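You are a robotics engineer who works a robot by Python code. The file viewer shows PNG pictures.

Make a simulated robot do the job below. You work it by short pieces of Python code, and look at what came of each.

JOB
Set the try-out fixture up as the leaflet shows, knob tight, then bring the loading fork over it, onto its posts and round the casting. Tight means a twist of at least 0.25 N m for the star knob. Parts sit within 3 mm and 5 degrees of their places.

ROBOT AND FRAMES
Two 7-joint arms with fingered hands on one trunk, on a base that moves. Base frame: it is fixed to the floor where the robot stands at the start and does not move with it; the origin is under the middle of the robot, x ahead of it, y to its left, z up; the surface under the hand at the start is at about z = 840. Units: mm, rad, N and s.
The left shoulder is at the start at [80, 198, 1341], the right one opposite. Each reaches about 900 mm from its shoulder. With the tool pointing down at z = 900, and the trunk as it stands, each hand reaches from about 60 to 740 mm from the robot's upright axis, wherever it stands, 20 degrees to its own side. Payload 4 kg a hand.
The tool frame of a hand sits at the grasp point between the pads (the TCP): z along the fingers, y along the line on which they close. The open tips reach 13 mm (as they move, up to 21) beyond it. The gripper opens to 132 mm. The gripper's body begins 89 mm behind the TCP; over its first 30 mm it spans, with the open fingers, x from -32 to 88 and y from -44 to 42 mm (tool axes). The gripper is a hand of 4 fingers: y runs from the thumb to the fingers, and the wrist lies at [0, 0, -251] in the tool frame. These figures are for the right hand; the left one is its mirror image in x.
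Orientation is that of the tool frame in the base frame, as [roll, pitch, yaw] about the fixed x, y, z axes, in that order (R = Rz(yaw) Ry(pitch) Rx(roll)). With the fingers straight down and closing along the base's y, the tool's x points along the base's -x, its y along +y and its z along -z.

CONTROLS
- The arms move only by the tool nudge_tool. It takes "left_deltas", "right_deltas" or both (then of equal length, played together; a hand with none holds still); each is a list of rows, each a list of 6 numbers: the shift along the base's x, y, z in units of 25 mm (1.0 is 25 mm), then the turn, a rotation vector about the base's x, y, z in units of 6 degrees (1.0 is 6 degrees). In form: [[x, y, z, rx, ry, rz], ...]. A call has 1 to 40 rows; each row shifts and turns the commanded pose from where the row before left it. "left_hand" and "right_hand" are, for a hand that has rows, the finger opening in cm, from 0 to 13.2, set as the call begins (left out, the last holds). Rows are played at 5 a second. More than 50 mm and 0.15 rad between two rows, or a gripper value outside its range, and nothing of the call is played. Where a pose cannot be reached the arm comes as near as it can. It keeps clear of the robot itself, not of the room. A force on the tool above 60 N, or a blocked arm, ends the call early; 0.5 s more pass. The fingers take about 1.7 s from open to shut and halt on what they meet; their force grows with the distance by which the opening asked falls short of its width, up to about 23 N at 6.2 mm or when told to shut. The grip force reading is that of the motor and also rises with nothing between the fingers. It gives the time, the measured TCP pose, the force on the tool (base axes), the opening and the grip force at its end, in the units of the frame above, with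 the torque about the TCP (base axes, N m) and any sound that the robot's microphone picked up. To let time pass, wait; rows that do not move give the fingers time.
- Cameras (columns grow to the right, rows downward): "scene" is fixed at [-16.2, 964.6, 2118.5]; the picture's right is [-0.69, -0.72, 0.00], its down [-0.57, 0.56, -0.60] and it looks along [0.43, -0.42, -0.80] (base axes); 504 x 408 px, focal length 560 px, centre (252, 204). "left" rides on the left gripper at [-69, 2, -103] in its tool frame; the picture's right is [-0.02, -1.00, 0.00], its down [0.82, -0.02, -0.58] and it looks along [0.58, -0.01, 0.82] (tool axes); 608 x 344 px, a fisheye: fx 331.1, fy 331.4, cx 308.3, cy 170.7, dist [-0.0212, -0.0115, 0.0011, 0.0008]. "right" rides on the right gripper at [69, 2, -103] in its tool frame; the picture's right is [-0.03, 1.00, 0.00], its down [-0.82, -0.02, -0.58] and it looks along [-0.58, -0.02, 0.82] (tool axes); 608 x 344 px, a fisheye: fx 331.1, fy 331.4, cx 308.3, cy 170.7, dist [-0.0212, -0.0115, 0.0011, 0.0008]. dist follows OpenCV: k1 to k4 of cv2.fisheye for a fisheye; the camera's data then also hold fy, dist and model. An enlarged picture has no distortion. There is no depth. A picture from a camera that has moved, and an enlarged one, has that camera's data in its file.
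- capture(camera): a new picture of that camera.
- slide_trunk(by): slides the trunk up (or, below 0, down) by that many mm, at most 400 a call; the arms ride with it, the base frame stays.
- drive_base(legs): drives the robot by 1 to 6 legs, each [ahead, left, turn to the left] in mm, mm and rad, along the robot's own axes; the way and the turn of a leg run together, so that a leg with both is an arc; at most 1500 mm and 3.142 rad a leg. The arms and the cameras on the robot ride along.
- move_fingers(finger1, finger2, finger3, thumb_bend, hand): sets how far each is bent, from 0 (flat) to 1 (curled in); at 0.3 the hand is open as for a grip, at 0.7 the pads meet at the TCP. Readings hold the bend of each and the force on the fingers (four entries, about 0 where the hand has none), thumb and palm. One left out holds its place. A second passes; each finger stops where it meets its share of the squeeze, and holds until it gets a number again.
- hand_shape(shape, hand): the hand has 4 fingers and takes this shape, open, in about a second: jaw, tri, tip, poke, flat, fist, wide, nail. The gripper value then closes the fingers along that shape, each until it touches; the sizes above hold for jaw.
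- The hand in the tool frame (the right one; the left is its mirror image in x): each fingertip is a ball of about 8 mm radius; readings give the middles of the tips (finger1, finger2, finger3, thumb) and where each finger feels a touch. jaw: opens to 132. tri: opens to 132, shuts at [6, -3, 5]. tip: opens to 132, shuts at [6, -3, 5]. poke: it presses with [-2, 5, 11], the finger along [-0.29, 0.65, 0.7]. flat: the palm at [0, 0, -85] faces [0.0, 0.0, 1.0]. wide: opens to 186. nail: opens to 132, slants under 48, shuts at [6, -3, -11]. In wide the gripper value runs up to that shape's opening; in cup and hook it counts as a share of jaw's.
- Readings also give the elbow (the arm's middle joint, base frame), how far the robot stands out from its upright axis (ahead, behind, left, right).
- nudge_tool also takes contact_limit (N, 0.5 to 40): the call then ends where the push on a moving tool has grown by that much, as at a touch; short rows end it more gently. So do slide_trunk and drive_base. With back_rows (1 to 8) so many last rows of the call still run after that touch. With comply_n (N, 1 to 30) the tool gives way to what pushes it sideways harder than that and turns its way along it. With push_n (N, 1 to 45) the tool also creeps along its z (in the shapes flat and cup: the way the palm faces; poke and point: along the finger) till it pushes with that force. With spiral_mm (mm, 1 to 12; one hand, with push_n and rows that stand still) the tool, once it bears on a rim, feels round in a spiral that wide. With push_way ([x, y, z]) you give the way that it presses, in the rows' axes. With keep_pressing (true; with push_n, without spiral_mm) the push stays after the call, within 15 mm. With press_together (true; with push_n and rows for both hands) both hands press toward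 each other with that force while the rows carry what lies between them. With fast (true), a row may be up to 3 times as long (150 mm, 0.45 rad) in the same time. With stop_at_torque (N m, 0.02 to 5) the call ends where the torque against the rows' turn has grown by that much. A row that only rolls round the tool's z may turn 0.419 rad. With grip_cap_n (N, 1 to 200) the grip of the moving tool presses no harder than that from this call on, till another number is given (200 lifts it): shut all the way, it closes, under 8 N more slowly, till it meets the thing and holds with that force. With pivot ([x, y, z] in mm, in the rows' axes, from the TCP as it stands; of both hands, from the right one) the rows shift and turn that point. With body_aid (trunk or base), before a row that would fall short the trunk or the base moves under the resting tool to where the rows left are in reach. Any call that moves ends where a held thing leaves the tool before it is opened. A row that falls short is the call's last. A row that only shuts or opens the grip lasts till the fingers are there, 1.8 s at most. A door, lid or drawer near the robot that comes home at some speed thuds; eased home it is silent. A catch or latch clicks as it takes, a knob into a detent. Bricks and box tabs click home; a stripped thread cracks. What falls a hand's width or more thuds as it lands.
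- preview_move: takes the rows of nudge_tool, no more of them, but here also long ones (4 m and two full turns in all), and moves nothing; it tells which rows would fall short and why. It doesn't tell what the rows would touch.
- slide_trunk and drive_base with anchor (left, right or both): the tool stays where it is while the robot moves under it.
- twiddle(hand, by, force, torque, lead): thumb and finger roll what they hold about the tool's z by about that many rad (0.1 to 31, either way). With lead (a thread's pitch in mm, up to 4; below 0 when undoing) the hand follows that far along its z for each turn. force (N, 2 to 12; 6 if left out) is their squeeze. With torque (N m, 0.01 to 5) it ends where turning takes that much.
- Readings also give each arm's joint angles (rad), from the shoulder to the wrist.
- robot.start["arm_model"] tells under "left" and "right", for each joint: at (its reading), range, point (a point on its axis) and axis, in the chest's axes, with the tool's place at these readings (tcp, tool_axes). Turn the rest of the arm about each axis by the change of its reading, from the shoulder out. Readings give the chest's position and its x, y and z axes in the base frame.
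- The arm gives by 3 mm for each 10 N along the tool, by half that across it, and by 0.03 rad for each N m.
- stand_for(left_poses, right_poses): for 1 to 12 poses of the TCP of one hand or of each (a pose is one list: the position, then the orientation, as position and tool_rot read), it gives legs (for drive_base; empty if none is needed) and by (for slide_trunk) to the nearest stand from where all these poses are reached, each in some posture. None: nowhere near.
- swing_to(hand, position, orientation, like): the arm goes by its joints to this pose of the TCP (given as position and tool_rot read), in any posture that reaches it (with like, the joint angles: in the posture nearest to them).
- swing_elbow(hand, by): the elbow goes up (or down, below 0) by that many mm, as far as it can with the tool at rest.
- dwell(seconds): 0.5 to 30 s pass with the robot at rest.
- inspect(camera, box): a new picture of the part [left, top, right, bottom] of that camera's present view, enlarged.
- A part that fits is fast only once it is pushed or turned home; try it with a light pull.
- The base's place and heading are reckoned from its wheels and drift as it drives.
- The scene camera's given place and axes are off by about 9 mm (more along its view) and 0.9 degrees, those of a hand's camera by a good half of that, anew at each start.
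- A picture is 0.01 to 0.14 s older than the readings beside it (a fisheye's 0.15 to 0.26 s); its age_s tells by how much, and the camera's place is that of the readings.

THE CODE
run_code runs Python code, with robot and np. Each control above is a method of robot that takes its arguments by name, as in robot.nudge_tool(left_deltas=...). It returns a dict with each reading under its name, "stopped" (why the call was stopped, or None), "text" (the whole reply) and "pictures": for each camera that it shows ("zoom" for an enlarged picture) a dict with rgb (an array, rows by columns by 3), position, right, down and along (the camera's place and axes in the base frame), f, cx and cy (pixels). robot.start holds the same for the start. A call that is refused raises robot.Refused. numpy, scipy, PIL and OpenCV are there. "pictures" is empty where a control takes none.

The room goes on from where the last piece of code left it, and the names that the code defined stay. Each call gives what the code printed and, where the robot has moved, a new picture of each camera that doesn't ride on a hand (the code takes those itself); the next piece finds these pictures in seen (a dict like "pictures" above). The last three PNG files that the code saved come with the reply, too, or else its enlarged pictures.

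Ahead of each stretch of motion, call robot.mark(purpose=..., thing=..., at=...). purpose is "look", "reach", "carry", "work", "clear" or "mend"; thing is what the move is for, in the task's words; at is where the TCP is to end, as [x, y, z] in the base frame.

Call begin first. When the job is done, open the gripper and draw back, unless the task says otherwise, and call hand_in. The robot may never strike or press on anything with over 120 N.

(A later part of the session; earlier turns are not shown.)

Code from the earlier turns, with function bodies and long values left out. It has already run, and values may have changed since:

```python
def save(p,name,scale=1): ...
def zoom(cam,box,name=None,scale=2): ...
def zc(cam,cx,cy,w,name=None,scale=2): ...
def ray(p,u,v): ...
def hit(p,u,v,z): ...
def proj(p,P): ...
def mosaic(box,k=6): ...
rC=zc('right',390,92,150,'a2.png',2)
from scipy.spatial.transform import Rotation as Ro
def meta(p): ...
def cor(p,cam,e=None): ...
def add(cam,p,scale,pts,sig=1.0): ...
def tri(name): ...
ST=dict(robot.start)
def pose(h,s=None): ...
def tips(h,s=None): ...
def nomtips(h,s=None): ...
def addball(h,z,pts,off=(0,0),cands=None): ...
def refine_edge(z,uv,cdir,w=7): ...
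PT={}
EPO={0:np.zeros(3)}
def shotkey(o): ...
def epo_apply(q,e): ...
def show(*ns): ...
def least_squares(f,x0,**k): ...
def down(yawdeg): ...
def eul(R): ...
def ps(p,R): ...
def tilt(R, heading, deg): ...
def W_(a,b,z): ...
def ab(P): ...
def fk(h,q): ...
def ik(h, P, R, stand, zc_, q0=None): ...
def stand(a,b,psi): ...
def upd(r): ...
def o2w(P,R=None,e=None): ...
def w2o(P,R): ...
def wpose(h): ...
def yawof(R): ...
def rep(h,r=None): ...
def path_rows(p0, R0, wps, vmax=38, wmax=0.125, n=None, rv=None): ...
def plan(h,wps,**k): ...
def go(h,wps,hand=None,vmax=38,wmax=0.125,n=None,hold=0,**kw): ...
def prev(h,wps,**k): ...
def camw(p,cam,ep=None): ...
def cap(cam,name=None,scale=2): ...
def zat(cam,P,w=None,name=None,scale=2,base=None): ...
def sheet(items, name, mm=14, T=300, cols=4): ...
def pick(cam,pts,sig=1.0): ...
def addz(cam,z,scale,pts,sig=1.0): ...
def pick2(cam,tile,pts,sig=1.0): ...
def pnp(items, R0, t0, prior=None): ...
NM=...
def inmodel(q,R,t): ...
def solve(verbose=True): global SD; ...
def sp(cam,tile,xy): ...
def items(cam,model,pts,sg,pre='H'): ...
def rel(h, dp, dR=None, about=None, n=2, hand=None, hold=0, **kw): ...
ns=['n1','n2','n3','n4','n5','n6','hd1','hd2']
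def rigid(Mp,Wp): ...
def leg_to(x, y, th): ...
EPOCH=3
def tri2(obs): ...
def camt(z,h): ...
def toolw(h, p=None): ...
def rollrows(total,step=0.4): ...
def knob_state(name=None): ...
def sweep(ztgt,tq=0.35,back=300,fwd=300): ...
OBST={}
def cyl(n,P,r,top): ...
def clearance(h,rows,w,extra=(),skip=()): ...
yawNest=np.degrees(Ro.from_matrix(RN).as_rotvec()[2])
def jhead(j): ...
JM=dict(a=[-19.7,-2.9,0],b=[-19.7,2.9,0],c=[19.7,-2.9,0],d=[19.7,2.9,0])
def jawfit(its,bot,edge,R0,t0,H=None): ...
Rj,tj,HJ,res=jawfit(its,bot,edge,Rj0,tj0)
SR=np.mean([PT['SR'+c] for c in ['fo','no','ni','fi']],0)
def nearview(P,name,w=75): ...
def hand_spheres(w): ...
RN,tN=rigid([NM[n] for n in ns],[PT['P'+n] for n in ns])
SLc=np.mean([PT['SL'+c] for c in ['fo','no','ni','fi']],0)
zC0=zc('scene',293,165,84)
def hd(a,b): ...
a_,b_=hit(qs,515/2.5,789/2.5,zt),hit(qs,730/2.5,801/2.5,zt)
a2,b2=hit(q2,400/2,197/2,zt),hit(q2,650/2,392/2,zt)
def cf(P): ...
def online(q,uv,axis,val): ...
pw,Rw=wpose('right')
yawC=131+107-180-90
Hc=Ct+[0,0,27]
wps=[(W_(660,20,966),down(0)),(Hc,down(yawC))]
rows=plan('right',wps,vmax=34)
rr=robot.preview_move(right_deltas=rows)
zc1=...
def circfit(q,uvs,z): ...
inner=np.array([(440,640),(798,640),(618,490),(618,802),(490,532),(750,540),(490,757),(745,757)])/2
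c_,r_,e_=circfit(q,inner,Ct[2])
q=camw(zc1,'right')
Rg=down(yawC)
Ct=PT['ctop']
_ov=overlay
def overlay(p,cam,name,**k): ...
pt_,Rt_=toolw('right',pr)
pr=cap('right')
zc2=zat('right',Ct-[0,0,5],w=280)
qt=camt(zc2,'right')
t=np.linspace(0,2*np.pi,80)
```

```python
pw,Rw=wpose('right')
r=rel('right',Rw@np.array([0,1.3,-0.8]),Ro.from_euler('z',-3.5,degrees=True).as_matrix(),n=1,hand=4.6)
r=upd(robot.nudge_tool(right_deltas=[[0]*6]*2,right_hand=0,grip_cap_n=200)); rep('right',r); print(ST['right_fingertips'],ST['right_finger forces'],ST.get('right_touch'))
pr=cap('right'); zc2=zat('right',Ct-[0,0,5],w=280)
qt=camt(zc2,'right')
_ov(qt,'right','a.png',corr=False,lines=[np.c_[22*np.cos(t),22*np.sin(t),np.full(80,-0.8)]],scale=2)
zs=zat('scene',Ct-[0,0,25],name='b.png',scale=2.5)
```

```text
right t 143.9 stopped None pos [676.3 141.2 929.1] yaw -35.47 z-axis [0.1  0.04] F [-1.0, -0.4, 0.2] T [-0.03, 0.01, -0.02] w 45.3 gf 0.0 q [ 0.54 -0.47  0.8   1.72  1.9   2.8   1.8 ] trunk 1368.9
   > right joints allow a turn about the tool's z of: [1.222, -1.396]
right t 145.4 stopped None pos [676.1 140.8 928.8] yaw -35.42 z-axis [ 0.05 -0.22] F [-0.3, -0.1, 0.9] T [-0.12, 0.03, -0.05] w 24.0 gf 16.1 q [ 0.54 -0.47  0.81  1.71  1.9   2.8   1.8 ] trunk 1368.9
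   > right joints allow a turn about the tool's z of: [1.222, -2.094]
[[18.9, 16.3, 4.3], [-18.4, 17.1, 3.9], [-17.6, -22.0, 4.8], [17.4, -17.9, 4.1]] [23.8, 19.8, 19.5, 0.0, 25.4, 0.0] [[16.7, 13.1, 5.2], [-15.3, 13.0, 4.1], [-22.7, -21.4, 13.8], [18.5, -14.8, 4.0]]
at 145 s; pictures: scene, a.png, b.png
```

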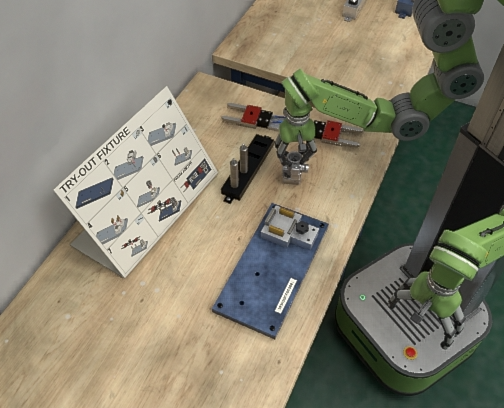

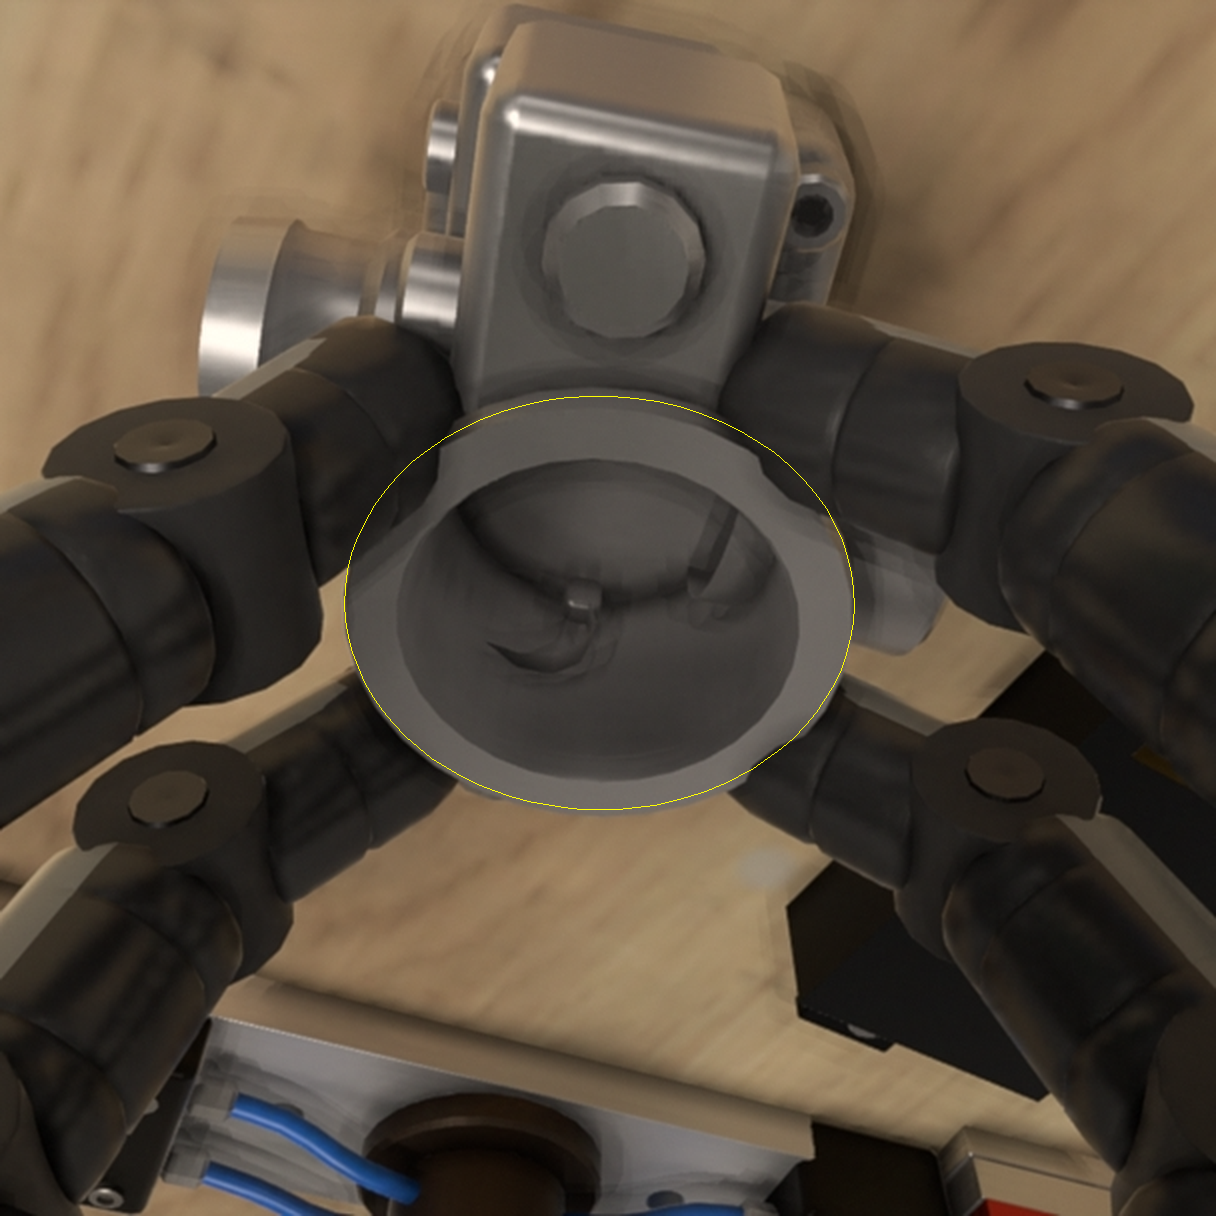

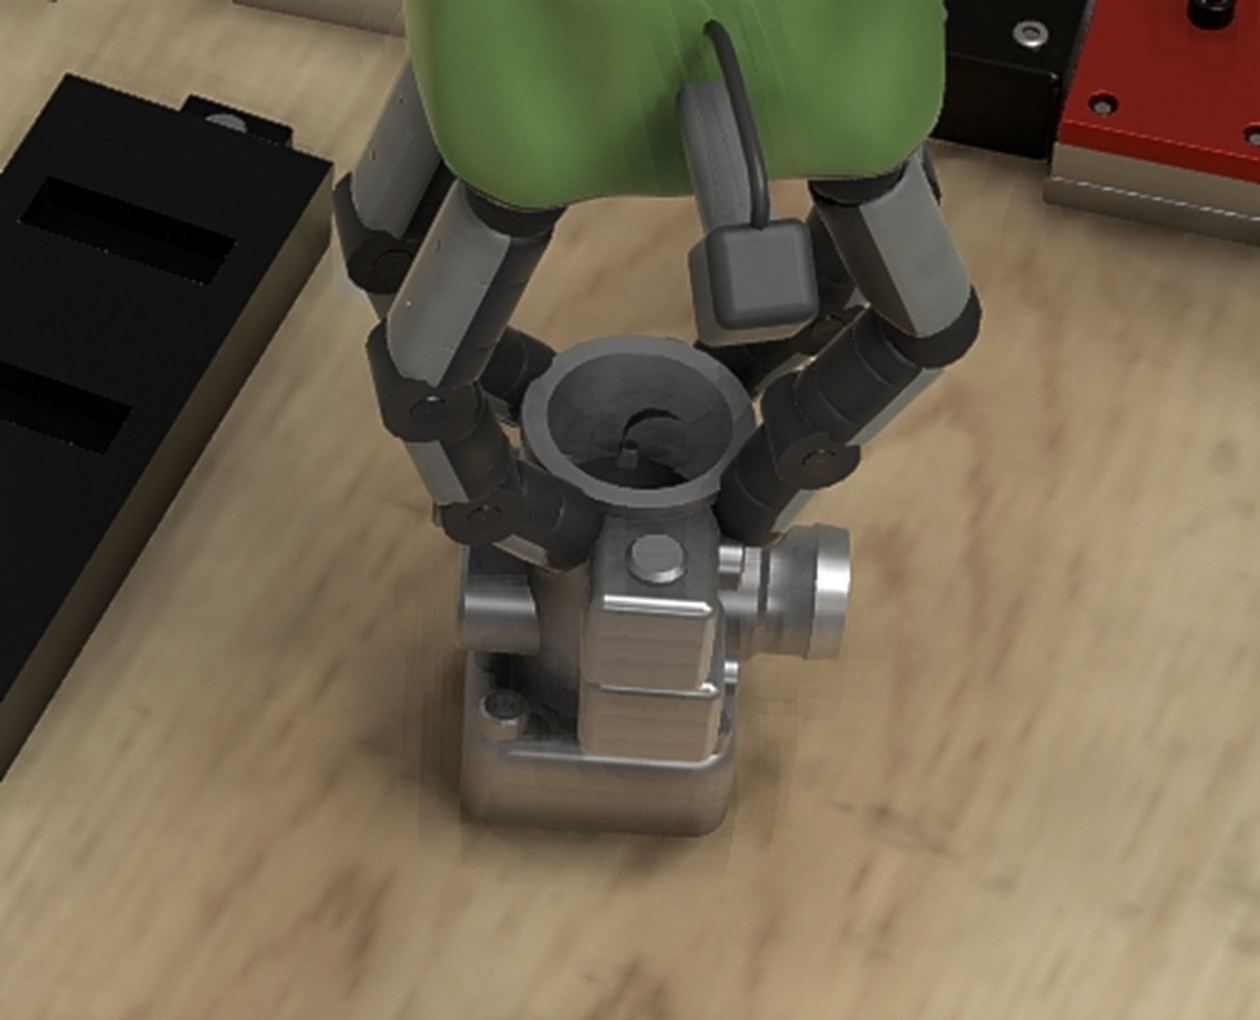

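```python
hb=np.radians(131.0); eb=np.array([np.cos(hb),np.sin(hb),0]); ep_=np.array([-eb[1],eb[0],0]); Ct=PT['ctop']
qs0=camw(zC0,'scene'); q1=camw(zc1,'right'); qr=camw(dict(rC,ep=0),'right',0)
s1=tri2([(qs0,(524/2.5,672/2.5)),(q1,(817/2,320/2))]); print('screw -p',cf(s1),'screw +p',cf(hit(qr,525/2,388/2,s1[2])),'rear +p',cf(hit(qr,262/2,585/2,s1[2])),'button',cf(PT['cbut']))
print('base front',cf(a_),cf(b_),cf(a2),cf(b2))
Rc0=np.stack([eb,ep_,[0,0,1]],1); tc0=np.array([Ct[0],Ct[1],841.2])
CM=dict(top=Rc0.T@(Ct-tc0),but=Rc0.T@(PT['cbut']-tc0),s1=Rc0.T@(s1-tc0)); print(CM)
q=camw(zc2,'right'); qs=camw(zs,'scene')
inner=np.array([(397,612),(800,618),(598,459),(598,781)])/2
c_,r_,e_=circfit(q,inner,Ct[2]); uvtop=proj(q,c_)
# correct this shot with the rack
its=[(q,CM['top'],uvtop,0.2),(q,CM['but'],np.array([622,268])/2,0.2),(q,CM['s1'],np.array([814,213])/2,0.2)]
Rc,tc,res=pnp(its,Rc0,tc0,prior=[5,5,1,.1,.1,.1]); print(np.degrees(Rc0.T@Ro.from_matrix(Rc@Rc0.T).as_rotvec()).round(2),(tc-tc0).round(2),res.round(2).tolist())
its2=[(qs,CM['top'],np.array([639,420])/2.5,0.2),(qs,CM['but'],np.array([657,553])/2.5,0.2),(qs,CM['s1'],np.array([503,708])/2.5,0.2)]
Rc2,tc2,res=pnp(its2,Rc0,tc0,prior=[5,5,1,.1,.1,.1]); print(np.degrees(Rc0.T@Ro.from_matrix(Rc2@Rc0.T).as_rotvec()).round(2),(tc2-tc0).round(2),res.round(2).tolist())
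pt_,Rt_=toolw('right',pr); RinC=Rt_.T@Rc; tinC=Rt_.T@(tc-pt_); print(tinC.round(1))
RcT=Ro.from_euler('z',yawNest-90,degrees=True).as_matrix(); tcT=RN@np.array([58,0,28.])+tN; print(tcT.round(1))
RtT=RcT@RinC.T; ptT=tcT-RtT@tinC; print(ptT.round(1),yawof(RtT),np.degrees(RtT[:2,2]))
pw,Rw=wpose('right')
def slerp(Ra,Rb,f): return Ro.from_rotvec(f*Ro.from_matrix(Rb@Ra.T).as_rotvec()).as_matrix()@Ra
castS=np.array([[x,y,z,14] for x in (-14,14) for y in (-14,14) for z in (76,50)]+[[30,0,20,15],[0,-30,42,14],[-26,-10,25,14],[0,24,20,12]],float)
wps=[(pw+[0,0,22],Rw),(W_(700,-60,985),slerp(Rw,RtT,0.2)),(W_(680,25,1018),slerp(Rw,RtT,0.62)),(ptT+[0,0,30],RtT)]
rows=plan('right',wps,vmax=30,wmax=0.135)
OBST.pop('casting')
print(len(rows),clearance('right',rows,24,extra=castS)); rr=robot.preview_move(right_deltas=rows); print(rr['text'])
```

```text
screw -p [ 19.9 -20.2 870.1] screw +p [ 19.4  20.1 870.1] rear +p [-20.1  22.3 870.1] button [ 32.2   3.5 929. ]
base front [ 25.3 -20.1 841.2] [ 24.7  21.5 841.2] [ 26.4  17.9 841.2] [ 26.1 -17.9 841.2]
{'top': array([ 0.        ,  0.        , 88.89530823]), 'but': array([32.22275913,  3.52788157, 87.79404783]), 's1': array([ 19.94374025, -20.19069545,  28.87950754])}
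[-1.25 -0.17  2.08] [-0.78  1.6   1.07] [[0.02, -0.14], [-0.01, 0.1], [-0.01, 0.02]]
[-2.12 -1.62  2.25] [0.54 3.83 0.06] [[-0.04, 0.16], [0.01, -0.09], [0.03, -0.08]]
[-0.3  2.  87.6]
[561.6 305.7 887.7]
[561.7 305.4 975.3] 121.50478585008815 [1.17378875 0.74690158]
24 {'knob': (17.4, 23), 'jawR': (10.0, 23), 'jawL': (10.5, 23)}
every row is in reach
right fingertips at the last pose, as now bent (base frame): [[545.0, 291.0, 1002.0], [526.0, 321.0, 1002.0], [558.0, 343.0, 1002.0], [575.0, 310.0, 1003.0]]
at 145 s; pictures: scene
```

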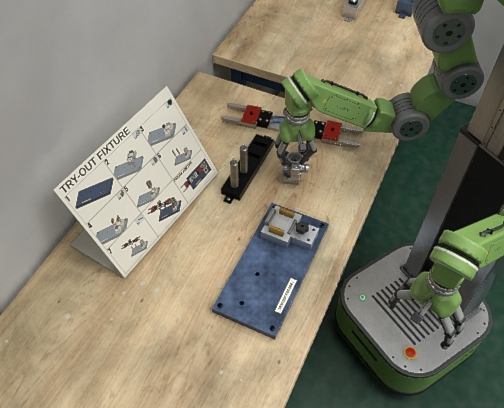

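```python
robot.mark(purpose='carry',thing='casting',at=[float(ptT[0]),float(ptT[1]),975])
r=upd(robot.nudge_tool(right_deltas=[[0,0,0.2,0,0,0],[0,0,0.3,0,0,0],[0,0,0.35,0,0,0]])); rep('right',r); print(ST['right_fingertips'],ST['right_finger forces'],ST.get('right_touch'))
zc3=zat('right',wpose('right')[0]-[0,0,4],w=280); qt=camt(zc3,'right')
_ov(qt,'right','a.png',corr=False,pts=[RinC@CM[n]+tinC for n in CM],scale=2)
```

```text
right t 146.5 stopped None pos [675.4 140.  950.1] yaw -35.59 z-axis [ 0.27 -0.01] F [0.5, 0.4, -1.7] T [-0.04, -0.01, 0.02] w 23.7 gf 23.2 q [ 0.54 -0.55  0.98  1.65  1.83  2.88  1.73] trunk 1368.9
   > right joints allow a turn about the tool's z of: [1.222, -1.222]
[[18.9, 16.3, 4.3], [-18.2, 17.7, 3.9], [-17.6, -22.0, 4.8], [18.4, -18.2, 4.9]] [22.7, 19.0, 18.6, 0.0, 23.8, 0.0] [[15.9, 14.2, 4.8], [-15.9, 14.2, 3.9], [-22.7, -20.8, 13.4], [17.9, -15.0, 4.3]]
at 146 s; pictures: scene, a.png
```

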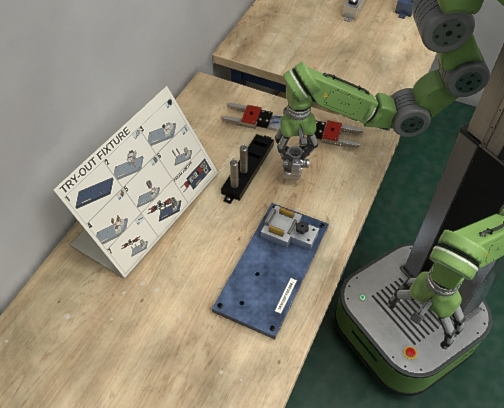

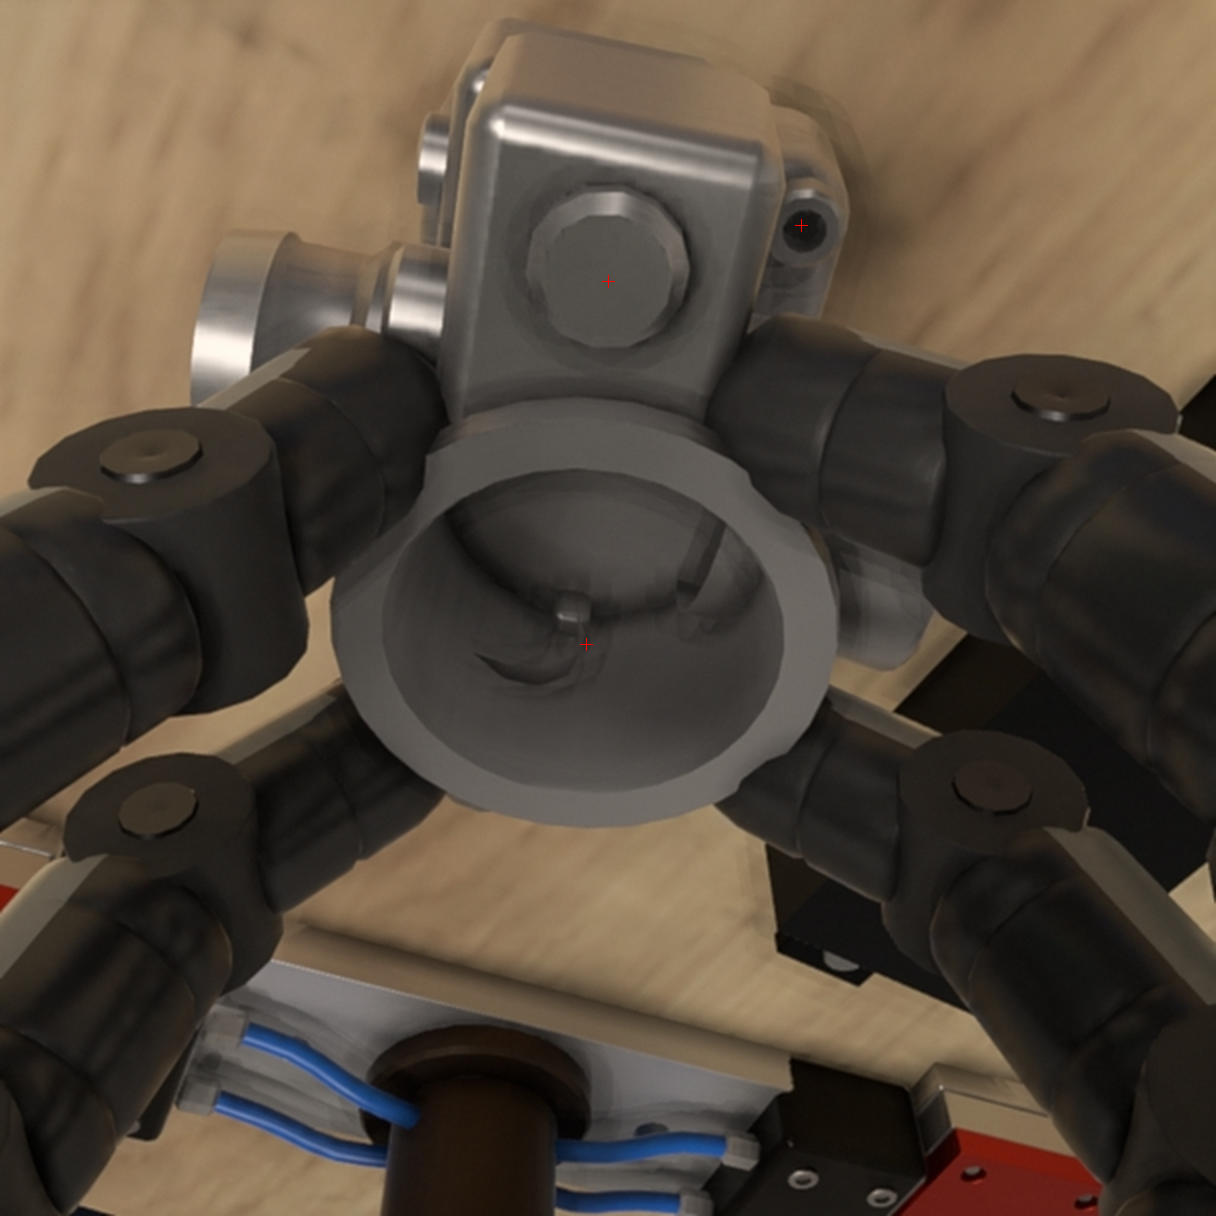

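```python
pw,Rw=wpose('right')
wps=[(W_(700,-60,985),slerp(Rw,RtT,0.2)),(W_(680,25,1018),slerp(Rw,RtT,0.62)),(ptT+[0,0,28],RtT)]
rows=plan('right',wps,vmax=30,wmax=0.135)
print(len(rows),clearance('right',rows,24,extra=castS)); rr=robot.preview_move(right_deltas=rows); print(rr['text'])
if 'every row' in rr['text']:
    r=upd(robot.nudge_tool(right_deltas=rows+[[0]*6]*2)); rep('right',r)
    pr=cap('right')
    zc3=zat('right',wpose('right')[0]-[0,0,30],w=300); qt=camt(zc3,'right')
    _ov(qt,'right','a.png',corr=False,pts=[RinC@CM[n]+tinC for n in CM],scale=2)
    zs=zat('scene',tcT+[0,0,55],name='b.png',scale=2.5)
    sheet([('right',n) for n in ['Pn1','Pn2','Pn3','Pn4','Pn5','Pn6','Phd1','Phd2','C','D','h1','h2']],'c.png',mm=10)
```

```text
23 {'knob': (16.3, 22), 'jawR': (8.0, 22), 'jawL': (8.6, 22)}
every row is in reach
right fingertips at the last pose, as now bent (base frame): [[546.0, 292.0, 1000.0], [526.0, 321.0, 1000.0], [559.0, 343.0, 1000.0], [576.0, 311.0, 1000.0]]
right t 152.0 stopped None pos [ 563.4  304.9 1004.1] yaw 121.64 z-axis [1.33 0.75] F [-0.5, -0.7, -2.1] T [0.02, 0.01, 0.0] w 23.4 gf 23.1 q [ 0.02 -0.42  1.54  0.85  2.09  2.56 -0.23] trunk 1364.7
   > right joints allow a turn about the tool's z of: [3.491, -2.793]
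not in view right D
at 152 s; pictures: scene, a.png, b.png, c.png
```

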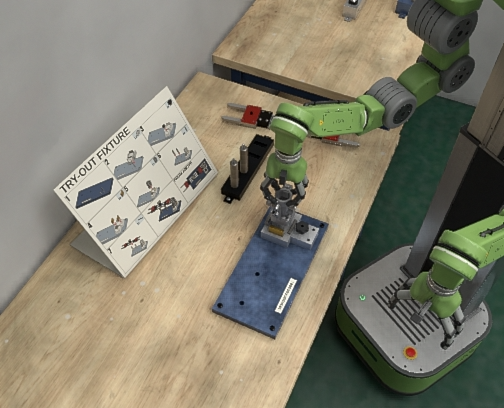

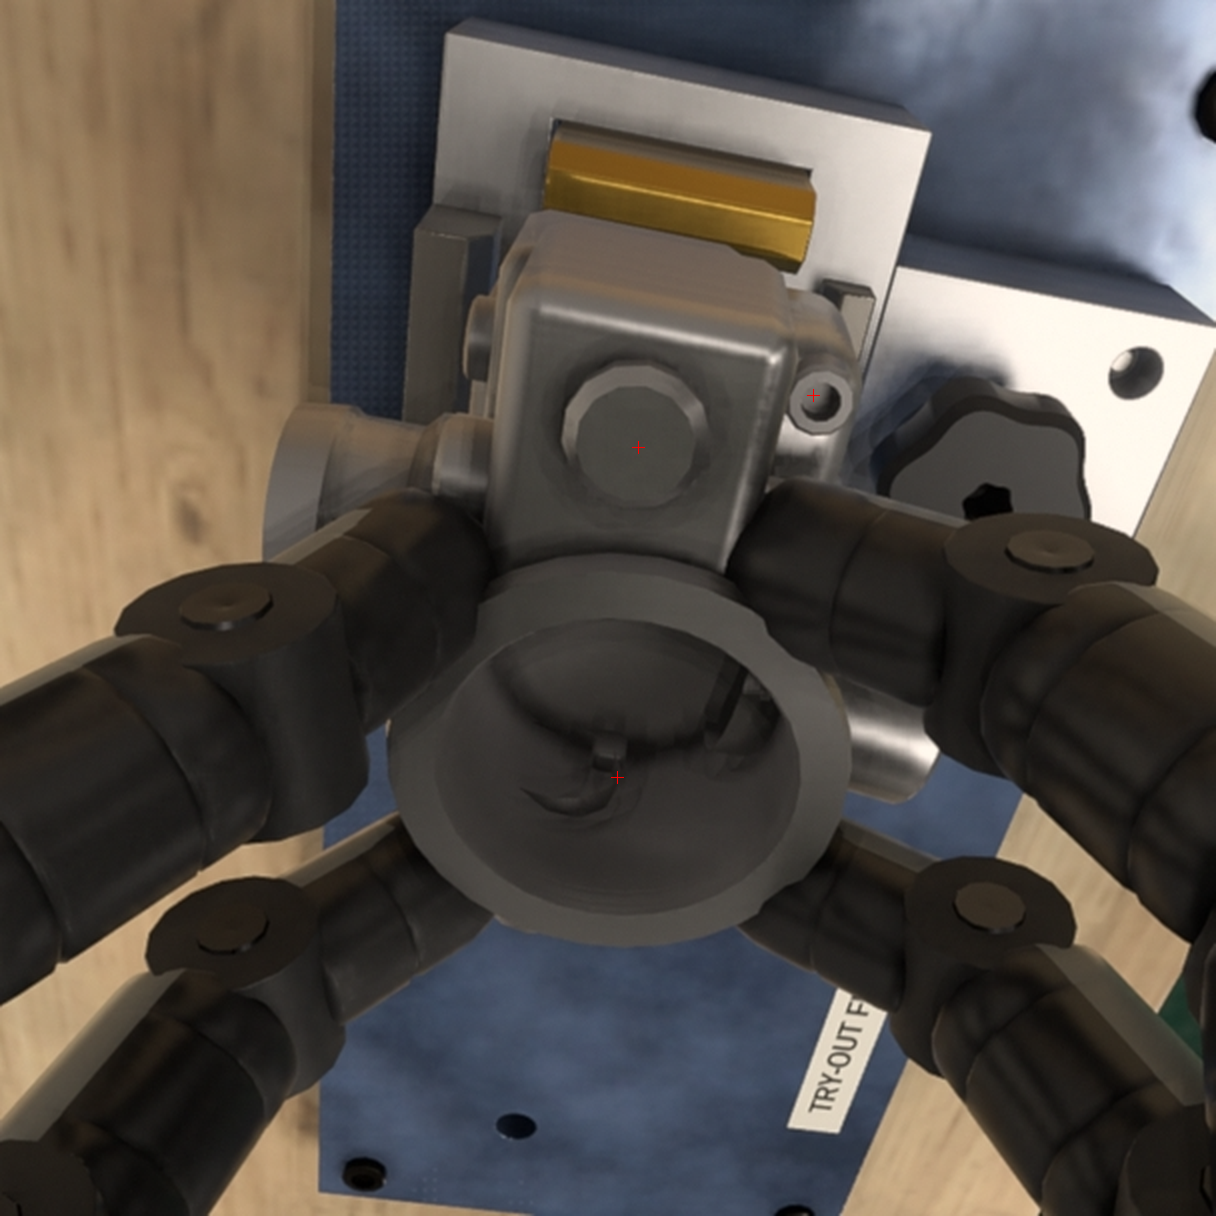

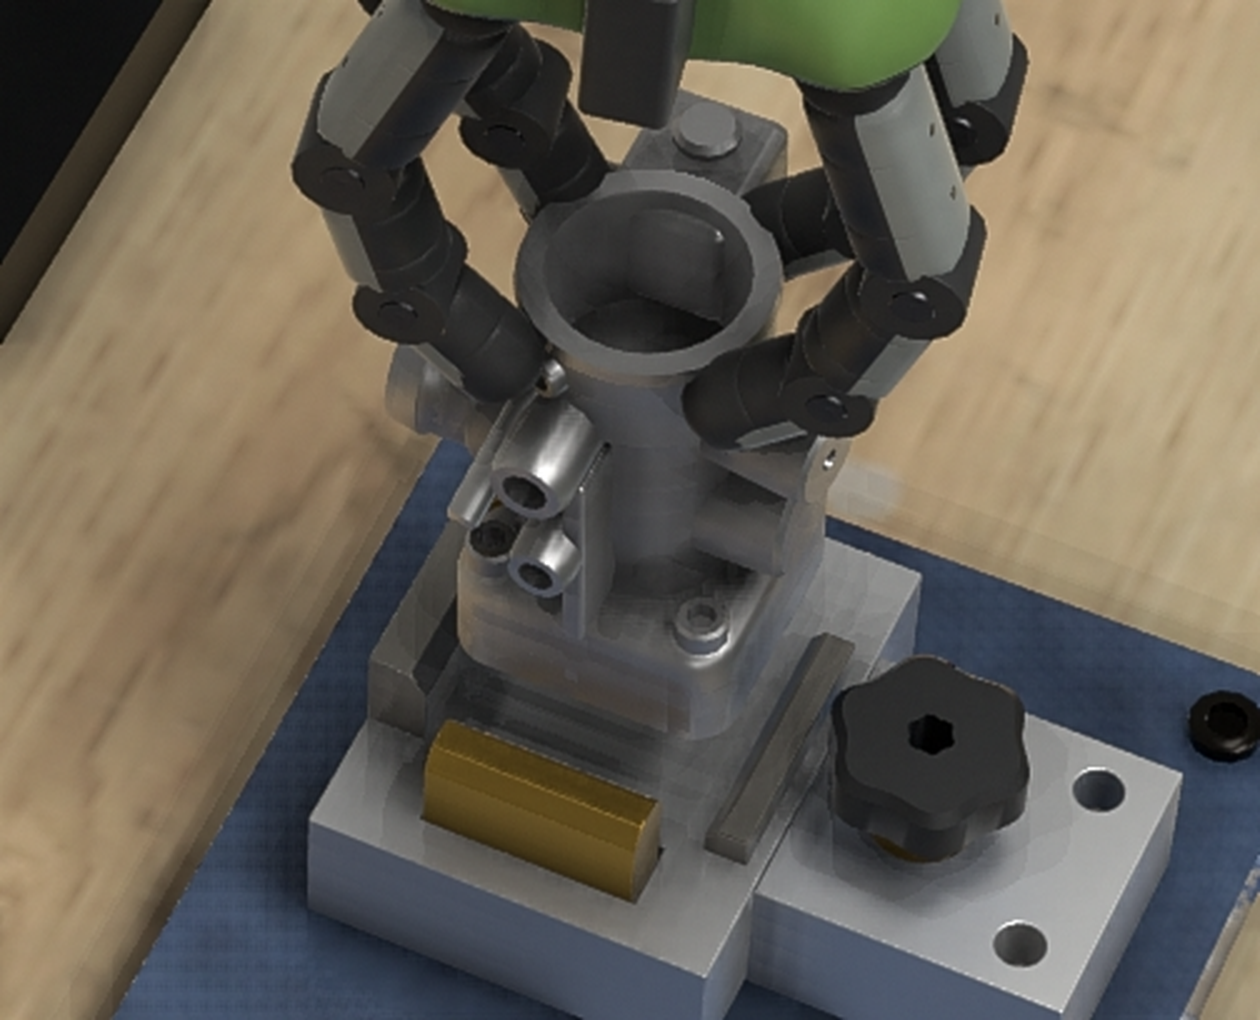

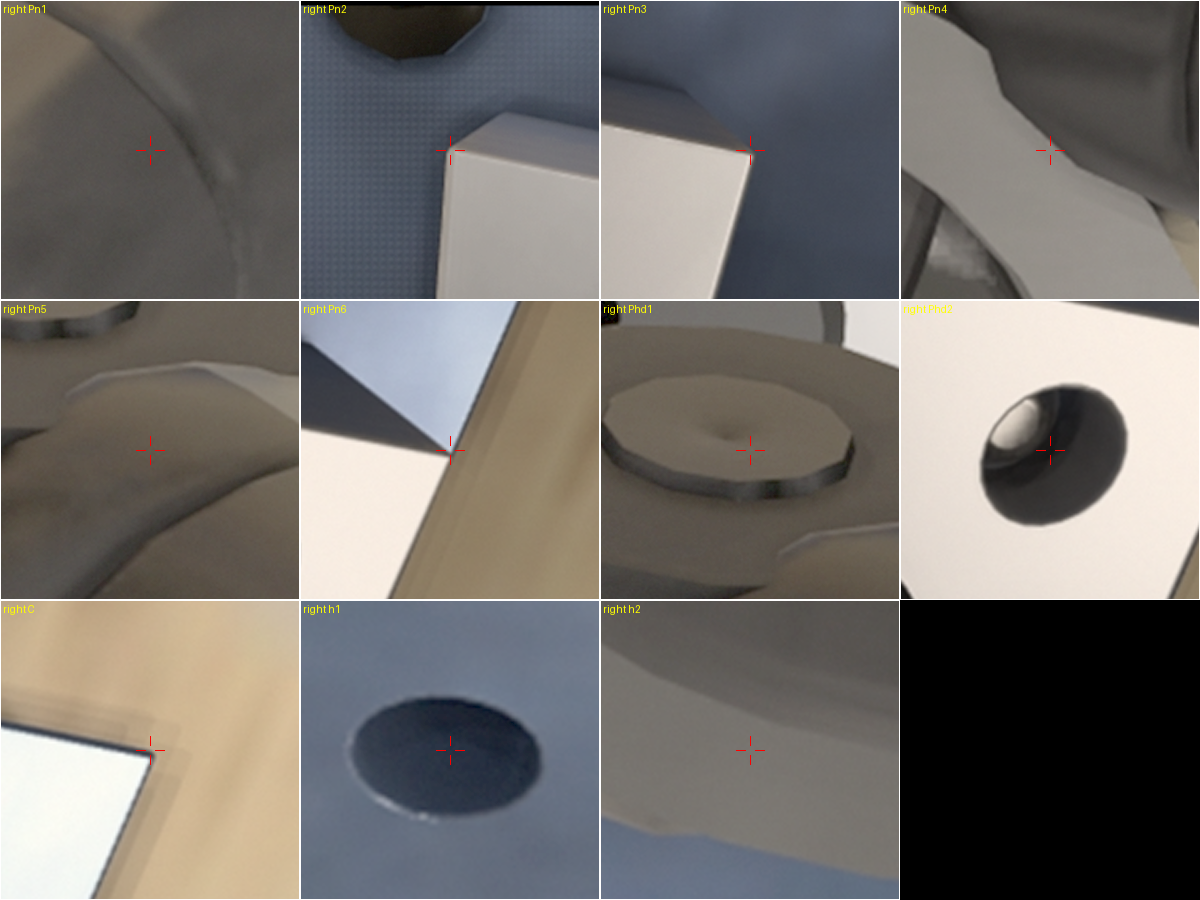

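```python
pick('right',dict(Pn2=(448,149),Pn3=(753,154),Pn6=(451,456),Phd2=(1054,455),C=(155,756),h1=(445,758)))
addz('right',zc3,2,dict(A=(319,1191)),sig=2)
sol=solve(False)
RN,tN=rigid([NM[n] for n in ns],[PT['P'+n] for n in ns]); tcT=RN@np.array([58,0,28.])+tN
CM.update(s2=np.array([-20,20,28.9]),s3=np.array([-20,-20,28.9]))
def castfit(zh,zs,inner,hp,sp_,R0,t0):
    q=camw(zh,'right'); qs=camw(zs,'scene')
    c_,r_,e_=circfit(q,np.array(inner)/2,(R0@CM['top']+t0)[2])
    its=[(q,CM['top'],proj(q,c_),0.25)]+[(q,CM[n],np.array(uv)/2,0.25) for n,uv in hp.items()]+[(qs,CM[n],np.array(uv)/2.5,0.3) for n,uv in sp_.items()]
    R,t_,res=pnp(its,R0,t0); print('res',res.round(2).tolist(),'r',round(r_,2)); return R,t_
Rc,tc=castfit(zc3,zs,[(435,762),(801,766),(618,617),(618,915)],dict(but=(637,447),s1=(821,402)),dict(top=(648,272),but=(707,131),s2=(494,537),s3=(701,613)),RcT,tcT+[0,0,28])
print('rot vs target',np.degrees(RN.T@Ro.from_matrix(Rc@RcT.T).as_rotvec()).round(2),'bottom - pocket',(RN.T@(tc-tcT)).round(2))
def rsq(h=26,r=7):
    pts=[]
    for cx,cy,a0 in ((1,1,0),(-1,1,90),(-1,-1,180),(1,-1,270)):
        for a in np.radians(np.linspace(a0,a0+90,8)): pts.append([cx*(h-r)+r*np.cos(a),cy*(h-r)+r*np.sin(a),0])
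    return np.array(pts+[pts[0]])
overlay(zs,'scene','a.png',lines=[rsq()@Rc.T+tc,rsq()@RcT.T+tcT],scale=2.5)
```

```text
res [[-0.05, -0.01], [-0.06, 0.11], [0.42, -0.18], [0.23, -0.29], [-0.09, 0.11], [-1.04, -0.04], [0.45, 0.27]] r 17.71
rot vs target [0.03 1.4  0.41] bottom - pocket [-1.69 -2.33 29.34]
at 152 s; pictures: a.png
```

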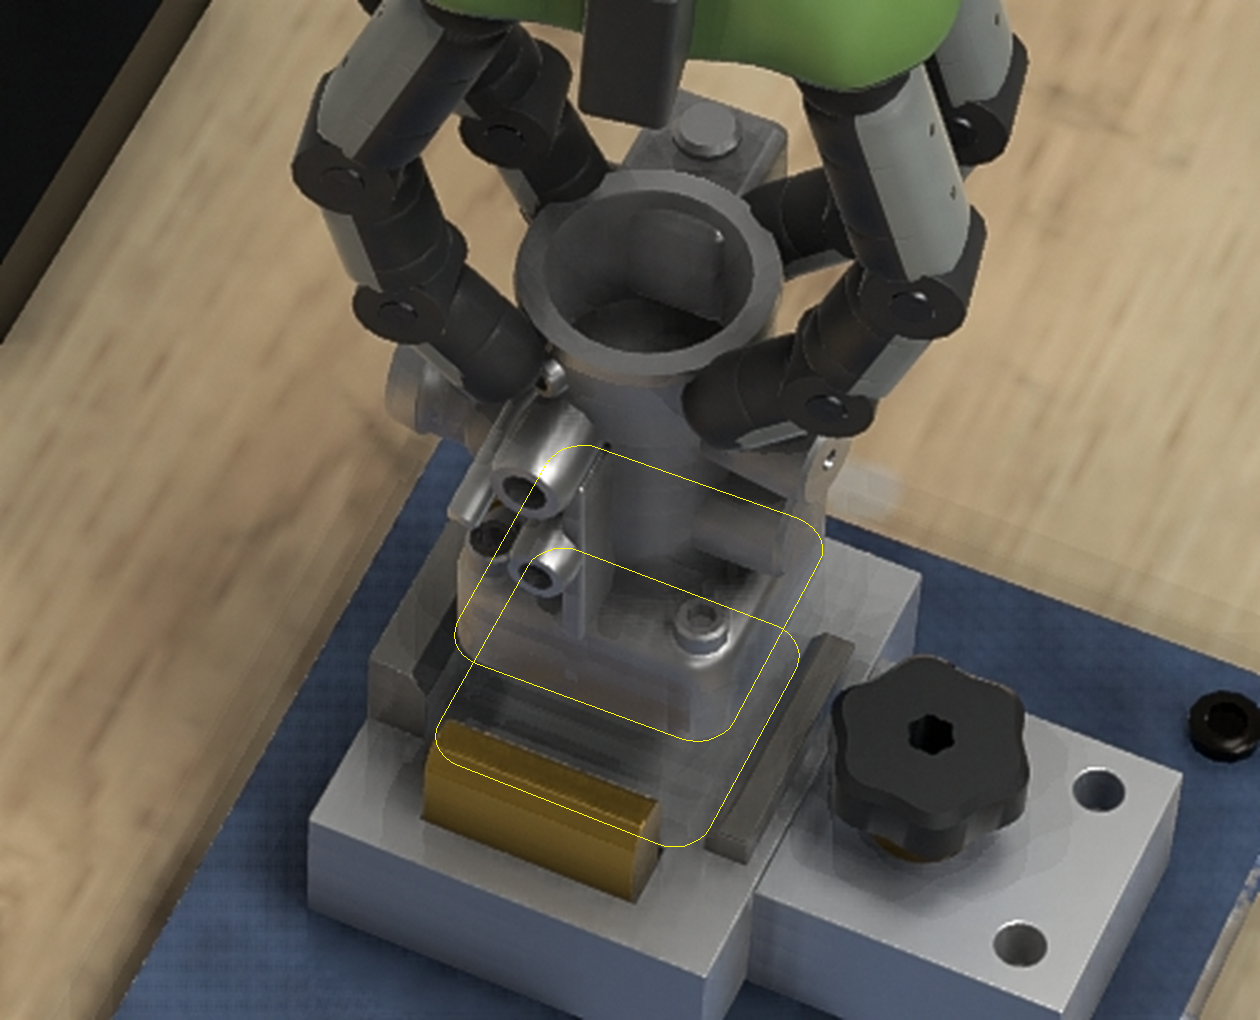

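```python
def insert(h,about,target,dR,free,depth,step=3.0,limit=6,n1=2):
    # first rows: align while sinking 'free' mm; then straight down 'depth' mm under a contact limit
    pw,Rw=wpose(h); dp=np.array([target[0]-about[0],target[1]-about[1],-free])+(dR-np.eye(3))@(pw-about)
    Rz=Ro.from_euler('z',-EPO[EPOCH][2]).as_matrix()
    row=np.r_[Rz@dp/25,np.degrees(Rz@Ro.from_matrix(dR).as_rotvec())/6]/n1
    n=int(np.ceil(depth/step)); rows=[row.tolist()]*n1+[[0,0,-depth/n/25,0,0,0]]*n
    r=upd(robot.nudge_tool(**{h+'_deltas':rows},contact_limit=limit)); rep(h,r); return r
r=insert('right',tc,tcT,RcT@Rc.T,8,24,step=3.5,limit=6)
zs=zat('scene',tcT+[0,0,45]); overlay(zs,'scene','a.png',lines=[rsq()@RcT.T+tcT],pts=[RcT@CM[n]+tcT for n in ['top','but','s2','s3']],scale=2.5)
zc3=zat('right',wpose('right')[0]-[0,0,30],w=300,name='b.png')
```

```text
right t 154.5 stopped stopped in row 9 (right hand): the force on the tool changed by as much as was asked; the commanded pose now lies on the row's line, as far along as the tool got pos [560.7 306.5 976.5] yaw 121.09 z-axis [2.84 0.91] F [1.3, -0.3, -0.1] T [-0.01, -0.04, 0.0] w 23.3 gf 23.3 q [-0.   -0.4   1.42  0.92  2.13  2.47 -0.13] trunk 1364.7
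   > right joints allow a turn about the tool's z of: [3.491, -2.967]
   > stopped in row 9 (right hand): the force on the tool changed by as much as was asked; the commanded pose now lies on the row's line, as far along as the tool got
at 155 s; pictures: scene, a.png, b.png
```

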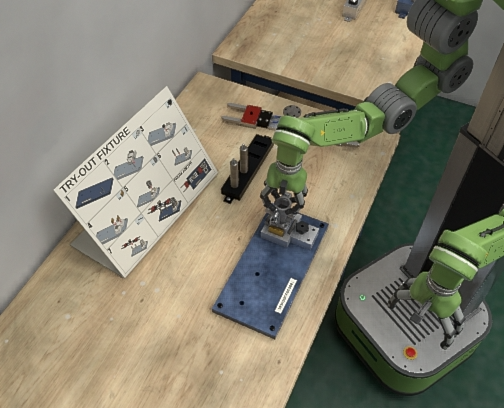

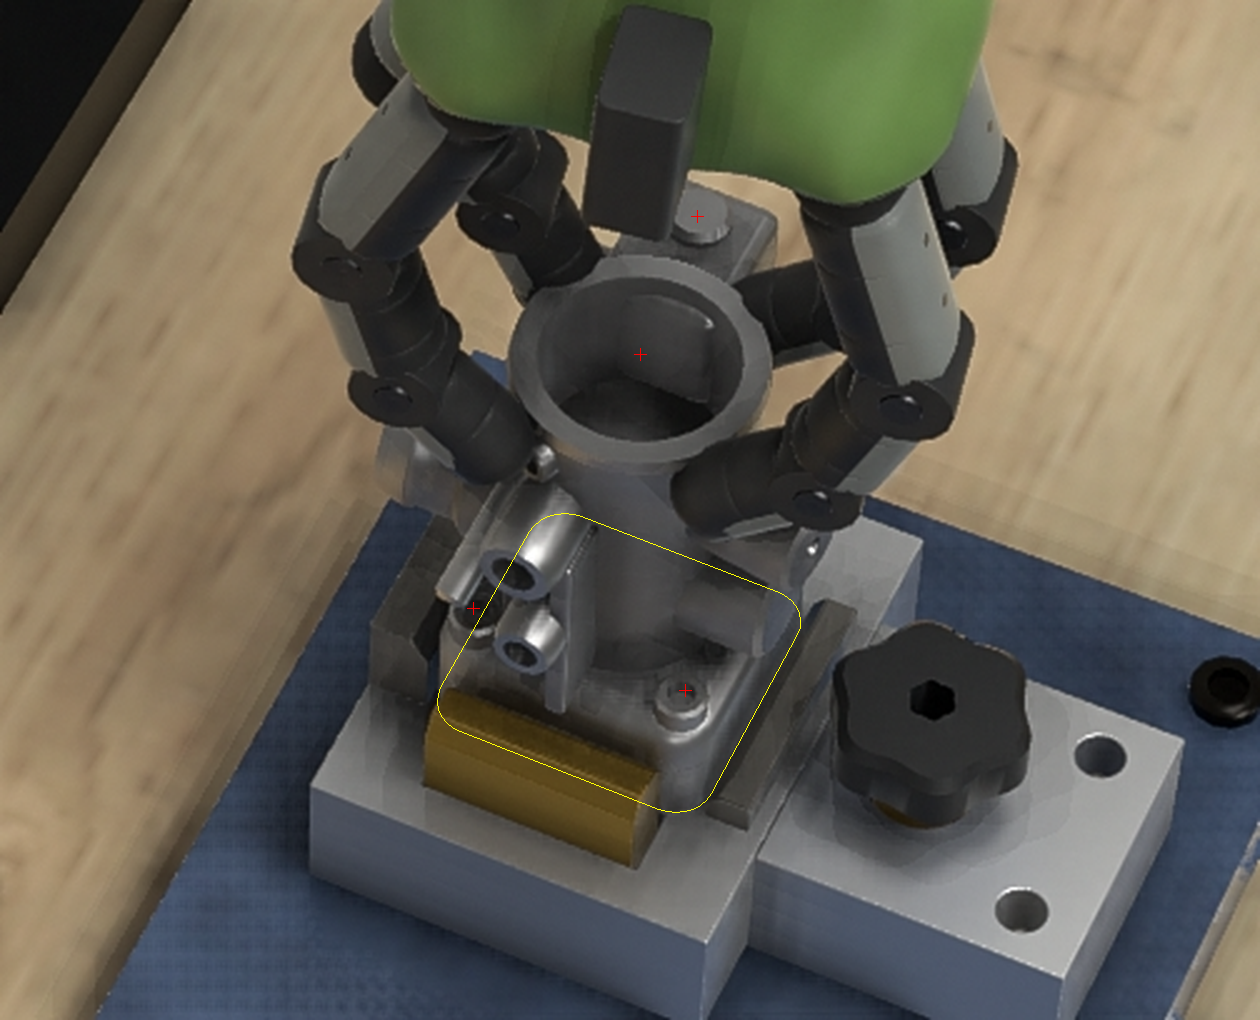

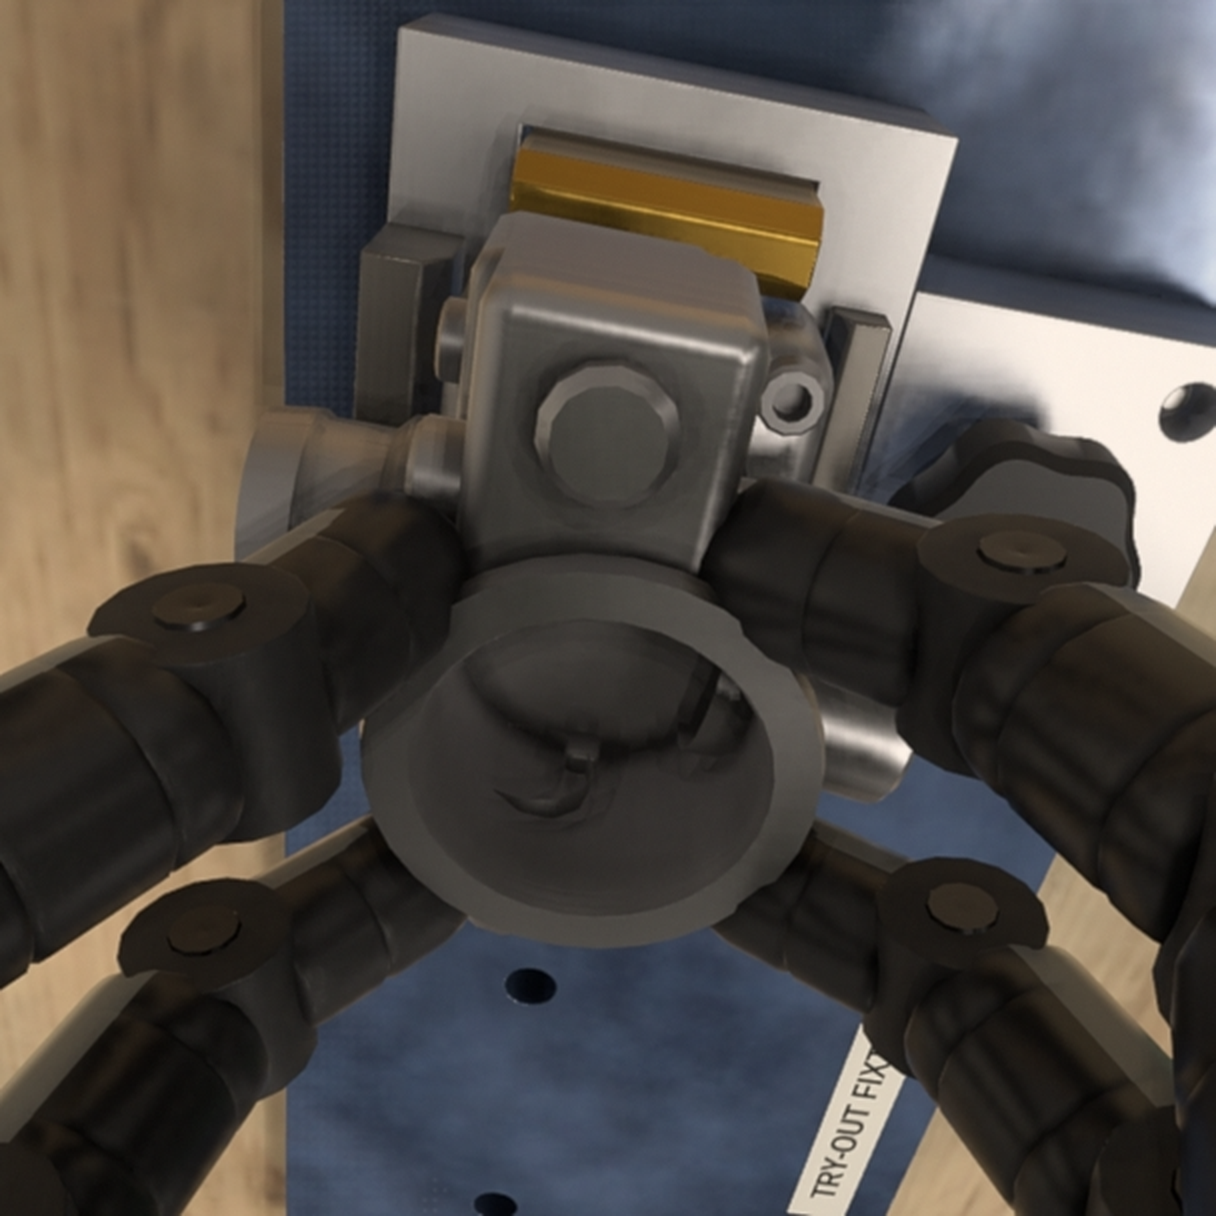

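```python
import inspect as _i
print(OBST)
print(wpose('right'))
```

```text
{'p1': (array([780.43752801, 236.26883284]), 11, 960), 'p1pin': (array([780.43752801, 236.26883284]), 4, 976), 'p2': (array([759.09055072, 292.27853174]), 11, 960), 'p2pin': (array([759.09055072, 292.27853174]), 4, 976), 'knob': (array([506.6382944 , 286.16893013]), 18.5, 912), 'flange': (array([800., -12.]), 28, 915), 'jawR': (array([572.84988618, 274.65741637]), 21, 905), 'jawL': (array([550.18044241, 336.39087353]), 21, 905)}
(array([560.68168999, 306.53866001, 976.5       ]), array([[ 0.51615999, -0.85506065,  0.04949889],
       [-0.85640812, -0.51605641,  0.0158404 ],
       [ 0.01199971, -0.05056743, -0.99864856]]))
at 155 s; pictures: none, as the robot has not moved
```

```python
OBST_c=cyl('casting',tcT,46,977)
p,R=wpose('right')
yawP=111
xt=down(yawP)[:,0]; print(xt)
P2=np.array(PT['p2f']); P1=np.array(PT['p1f'])
H2=np.r_[P2[:2]-18*xt[:2],1003]
wps=[(p+[0,0,12],down(121)),(p+[0,0,32],down(121)),(np.r_[0.5*(p[:2]+H2[:2]),1016],down(116)),(H2,down(yawP))]
rows=[[0]*6]+plan('right',wps)
r=robot.preview_move(right_deltas=rows); print(len(rows),r['text'])
print(np.round(rows,2))
print(clearance('right',rows,4.8,skip=('casting',)))
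if 'every row' in r['text']:
    robot.mark(purpose='clear',thing='casting',at=w2o(p+[0,0,32],R)[0].tolist())
    r1=[[0]*6]+plan('right',wps[:2])
    r=upd(robot.nudge_tool(right_deltas=r1,right_hand=4.8)); rep('right',r)
    robot.mark(purpose='reach',thing='post',at=w2o(np.r_[H2[:2],948],R)[0].tolist())
    go('right',wps[2:])
    cap('right','r.png')
```

```text
[ 0.35836795 -0.93358043  0.        ]
10 every row is in reach
right fingertips at the last pose, as now bent (base frame): [[732.0, 303.0, 998.0], [718.0, 336.0, 999.0], [754.0, 351.0, 998.0], [765.0, 316.0, 998.0]]
[[ 0.    0.    0.    0.    0.    0.  ]
 [ 0.    0.    0.23 -0.11  0.32 -0.01]
 [ 0.    0.    0.9  -0.05  0.15 -0.  ]
 [ 1.11  0.05  0.37  0.   -0.   -0.24]
 [ 1.31  0.05  0.06 -0.    0.   -0.28]
 [ 1.31  0.05  0.02 -0.    0.   -0.29]
 [ 1.31  0.05 -0.06 -0.   -0.   -0.28]
 [ 1.3   0.05 -0.18  0.    0.   -0.28]
 [ 0.9   0.04 -0.18  0.    0.   -0.2 ]
 [ 0.42  0.02 -0.1   0.   -0.   -0.09]]
{'p2': (30.0, 9), 'p2pin': (14.9, 9)}
right t 156.6 stopped None pos [ 560.1  307.5 1005.9] yaw 121.19 z-axis [-0.23  0.2 ] F [0.2, 0.2, 0.2] T [-0.01, -0.01, -0.01] w 48.1 gf 0.1 q [ 0.03 -0.39  1.53  0.82  2.09  2.59 -0.24] trunk 1364.7
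   > right joints allow a turn about the tool's z of: [3.491, -2.793]
right t 158.8 stopped None pos [ 752.6  308.5 1005.7] yaw 111.22 z-axis [ 0.3  -0.19] F [0.1, 0.7, 0.1] T [0.01, 0.0, 0.0] w 48.1 gf 0.1 q [ 0.42  0.06  1.25  0.63  2.15  2.5  -0.4 ] trunk 1361.7
   > right joints allow a turn about the tool's z of: [3.665, -2.793]
at 159 s; pictures: scene, r.png
```

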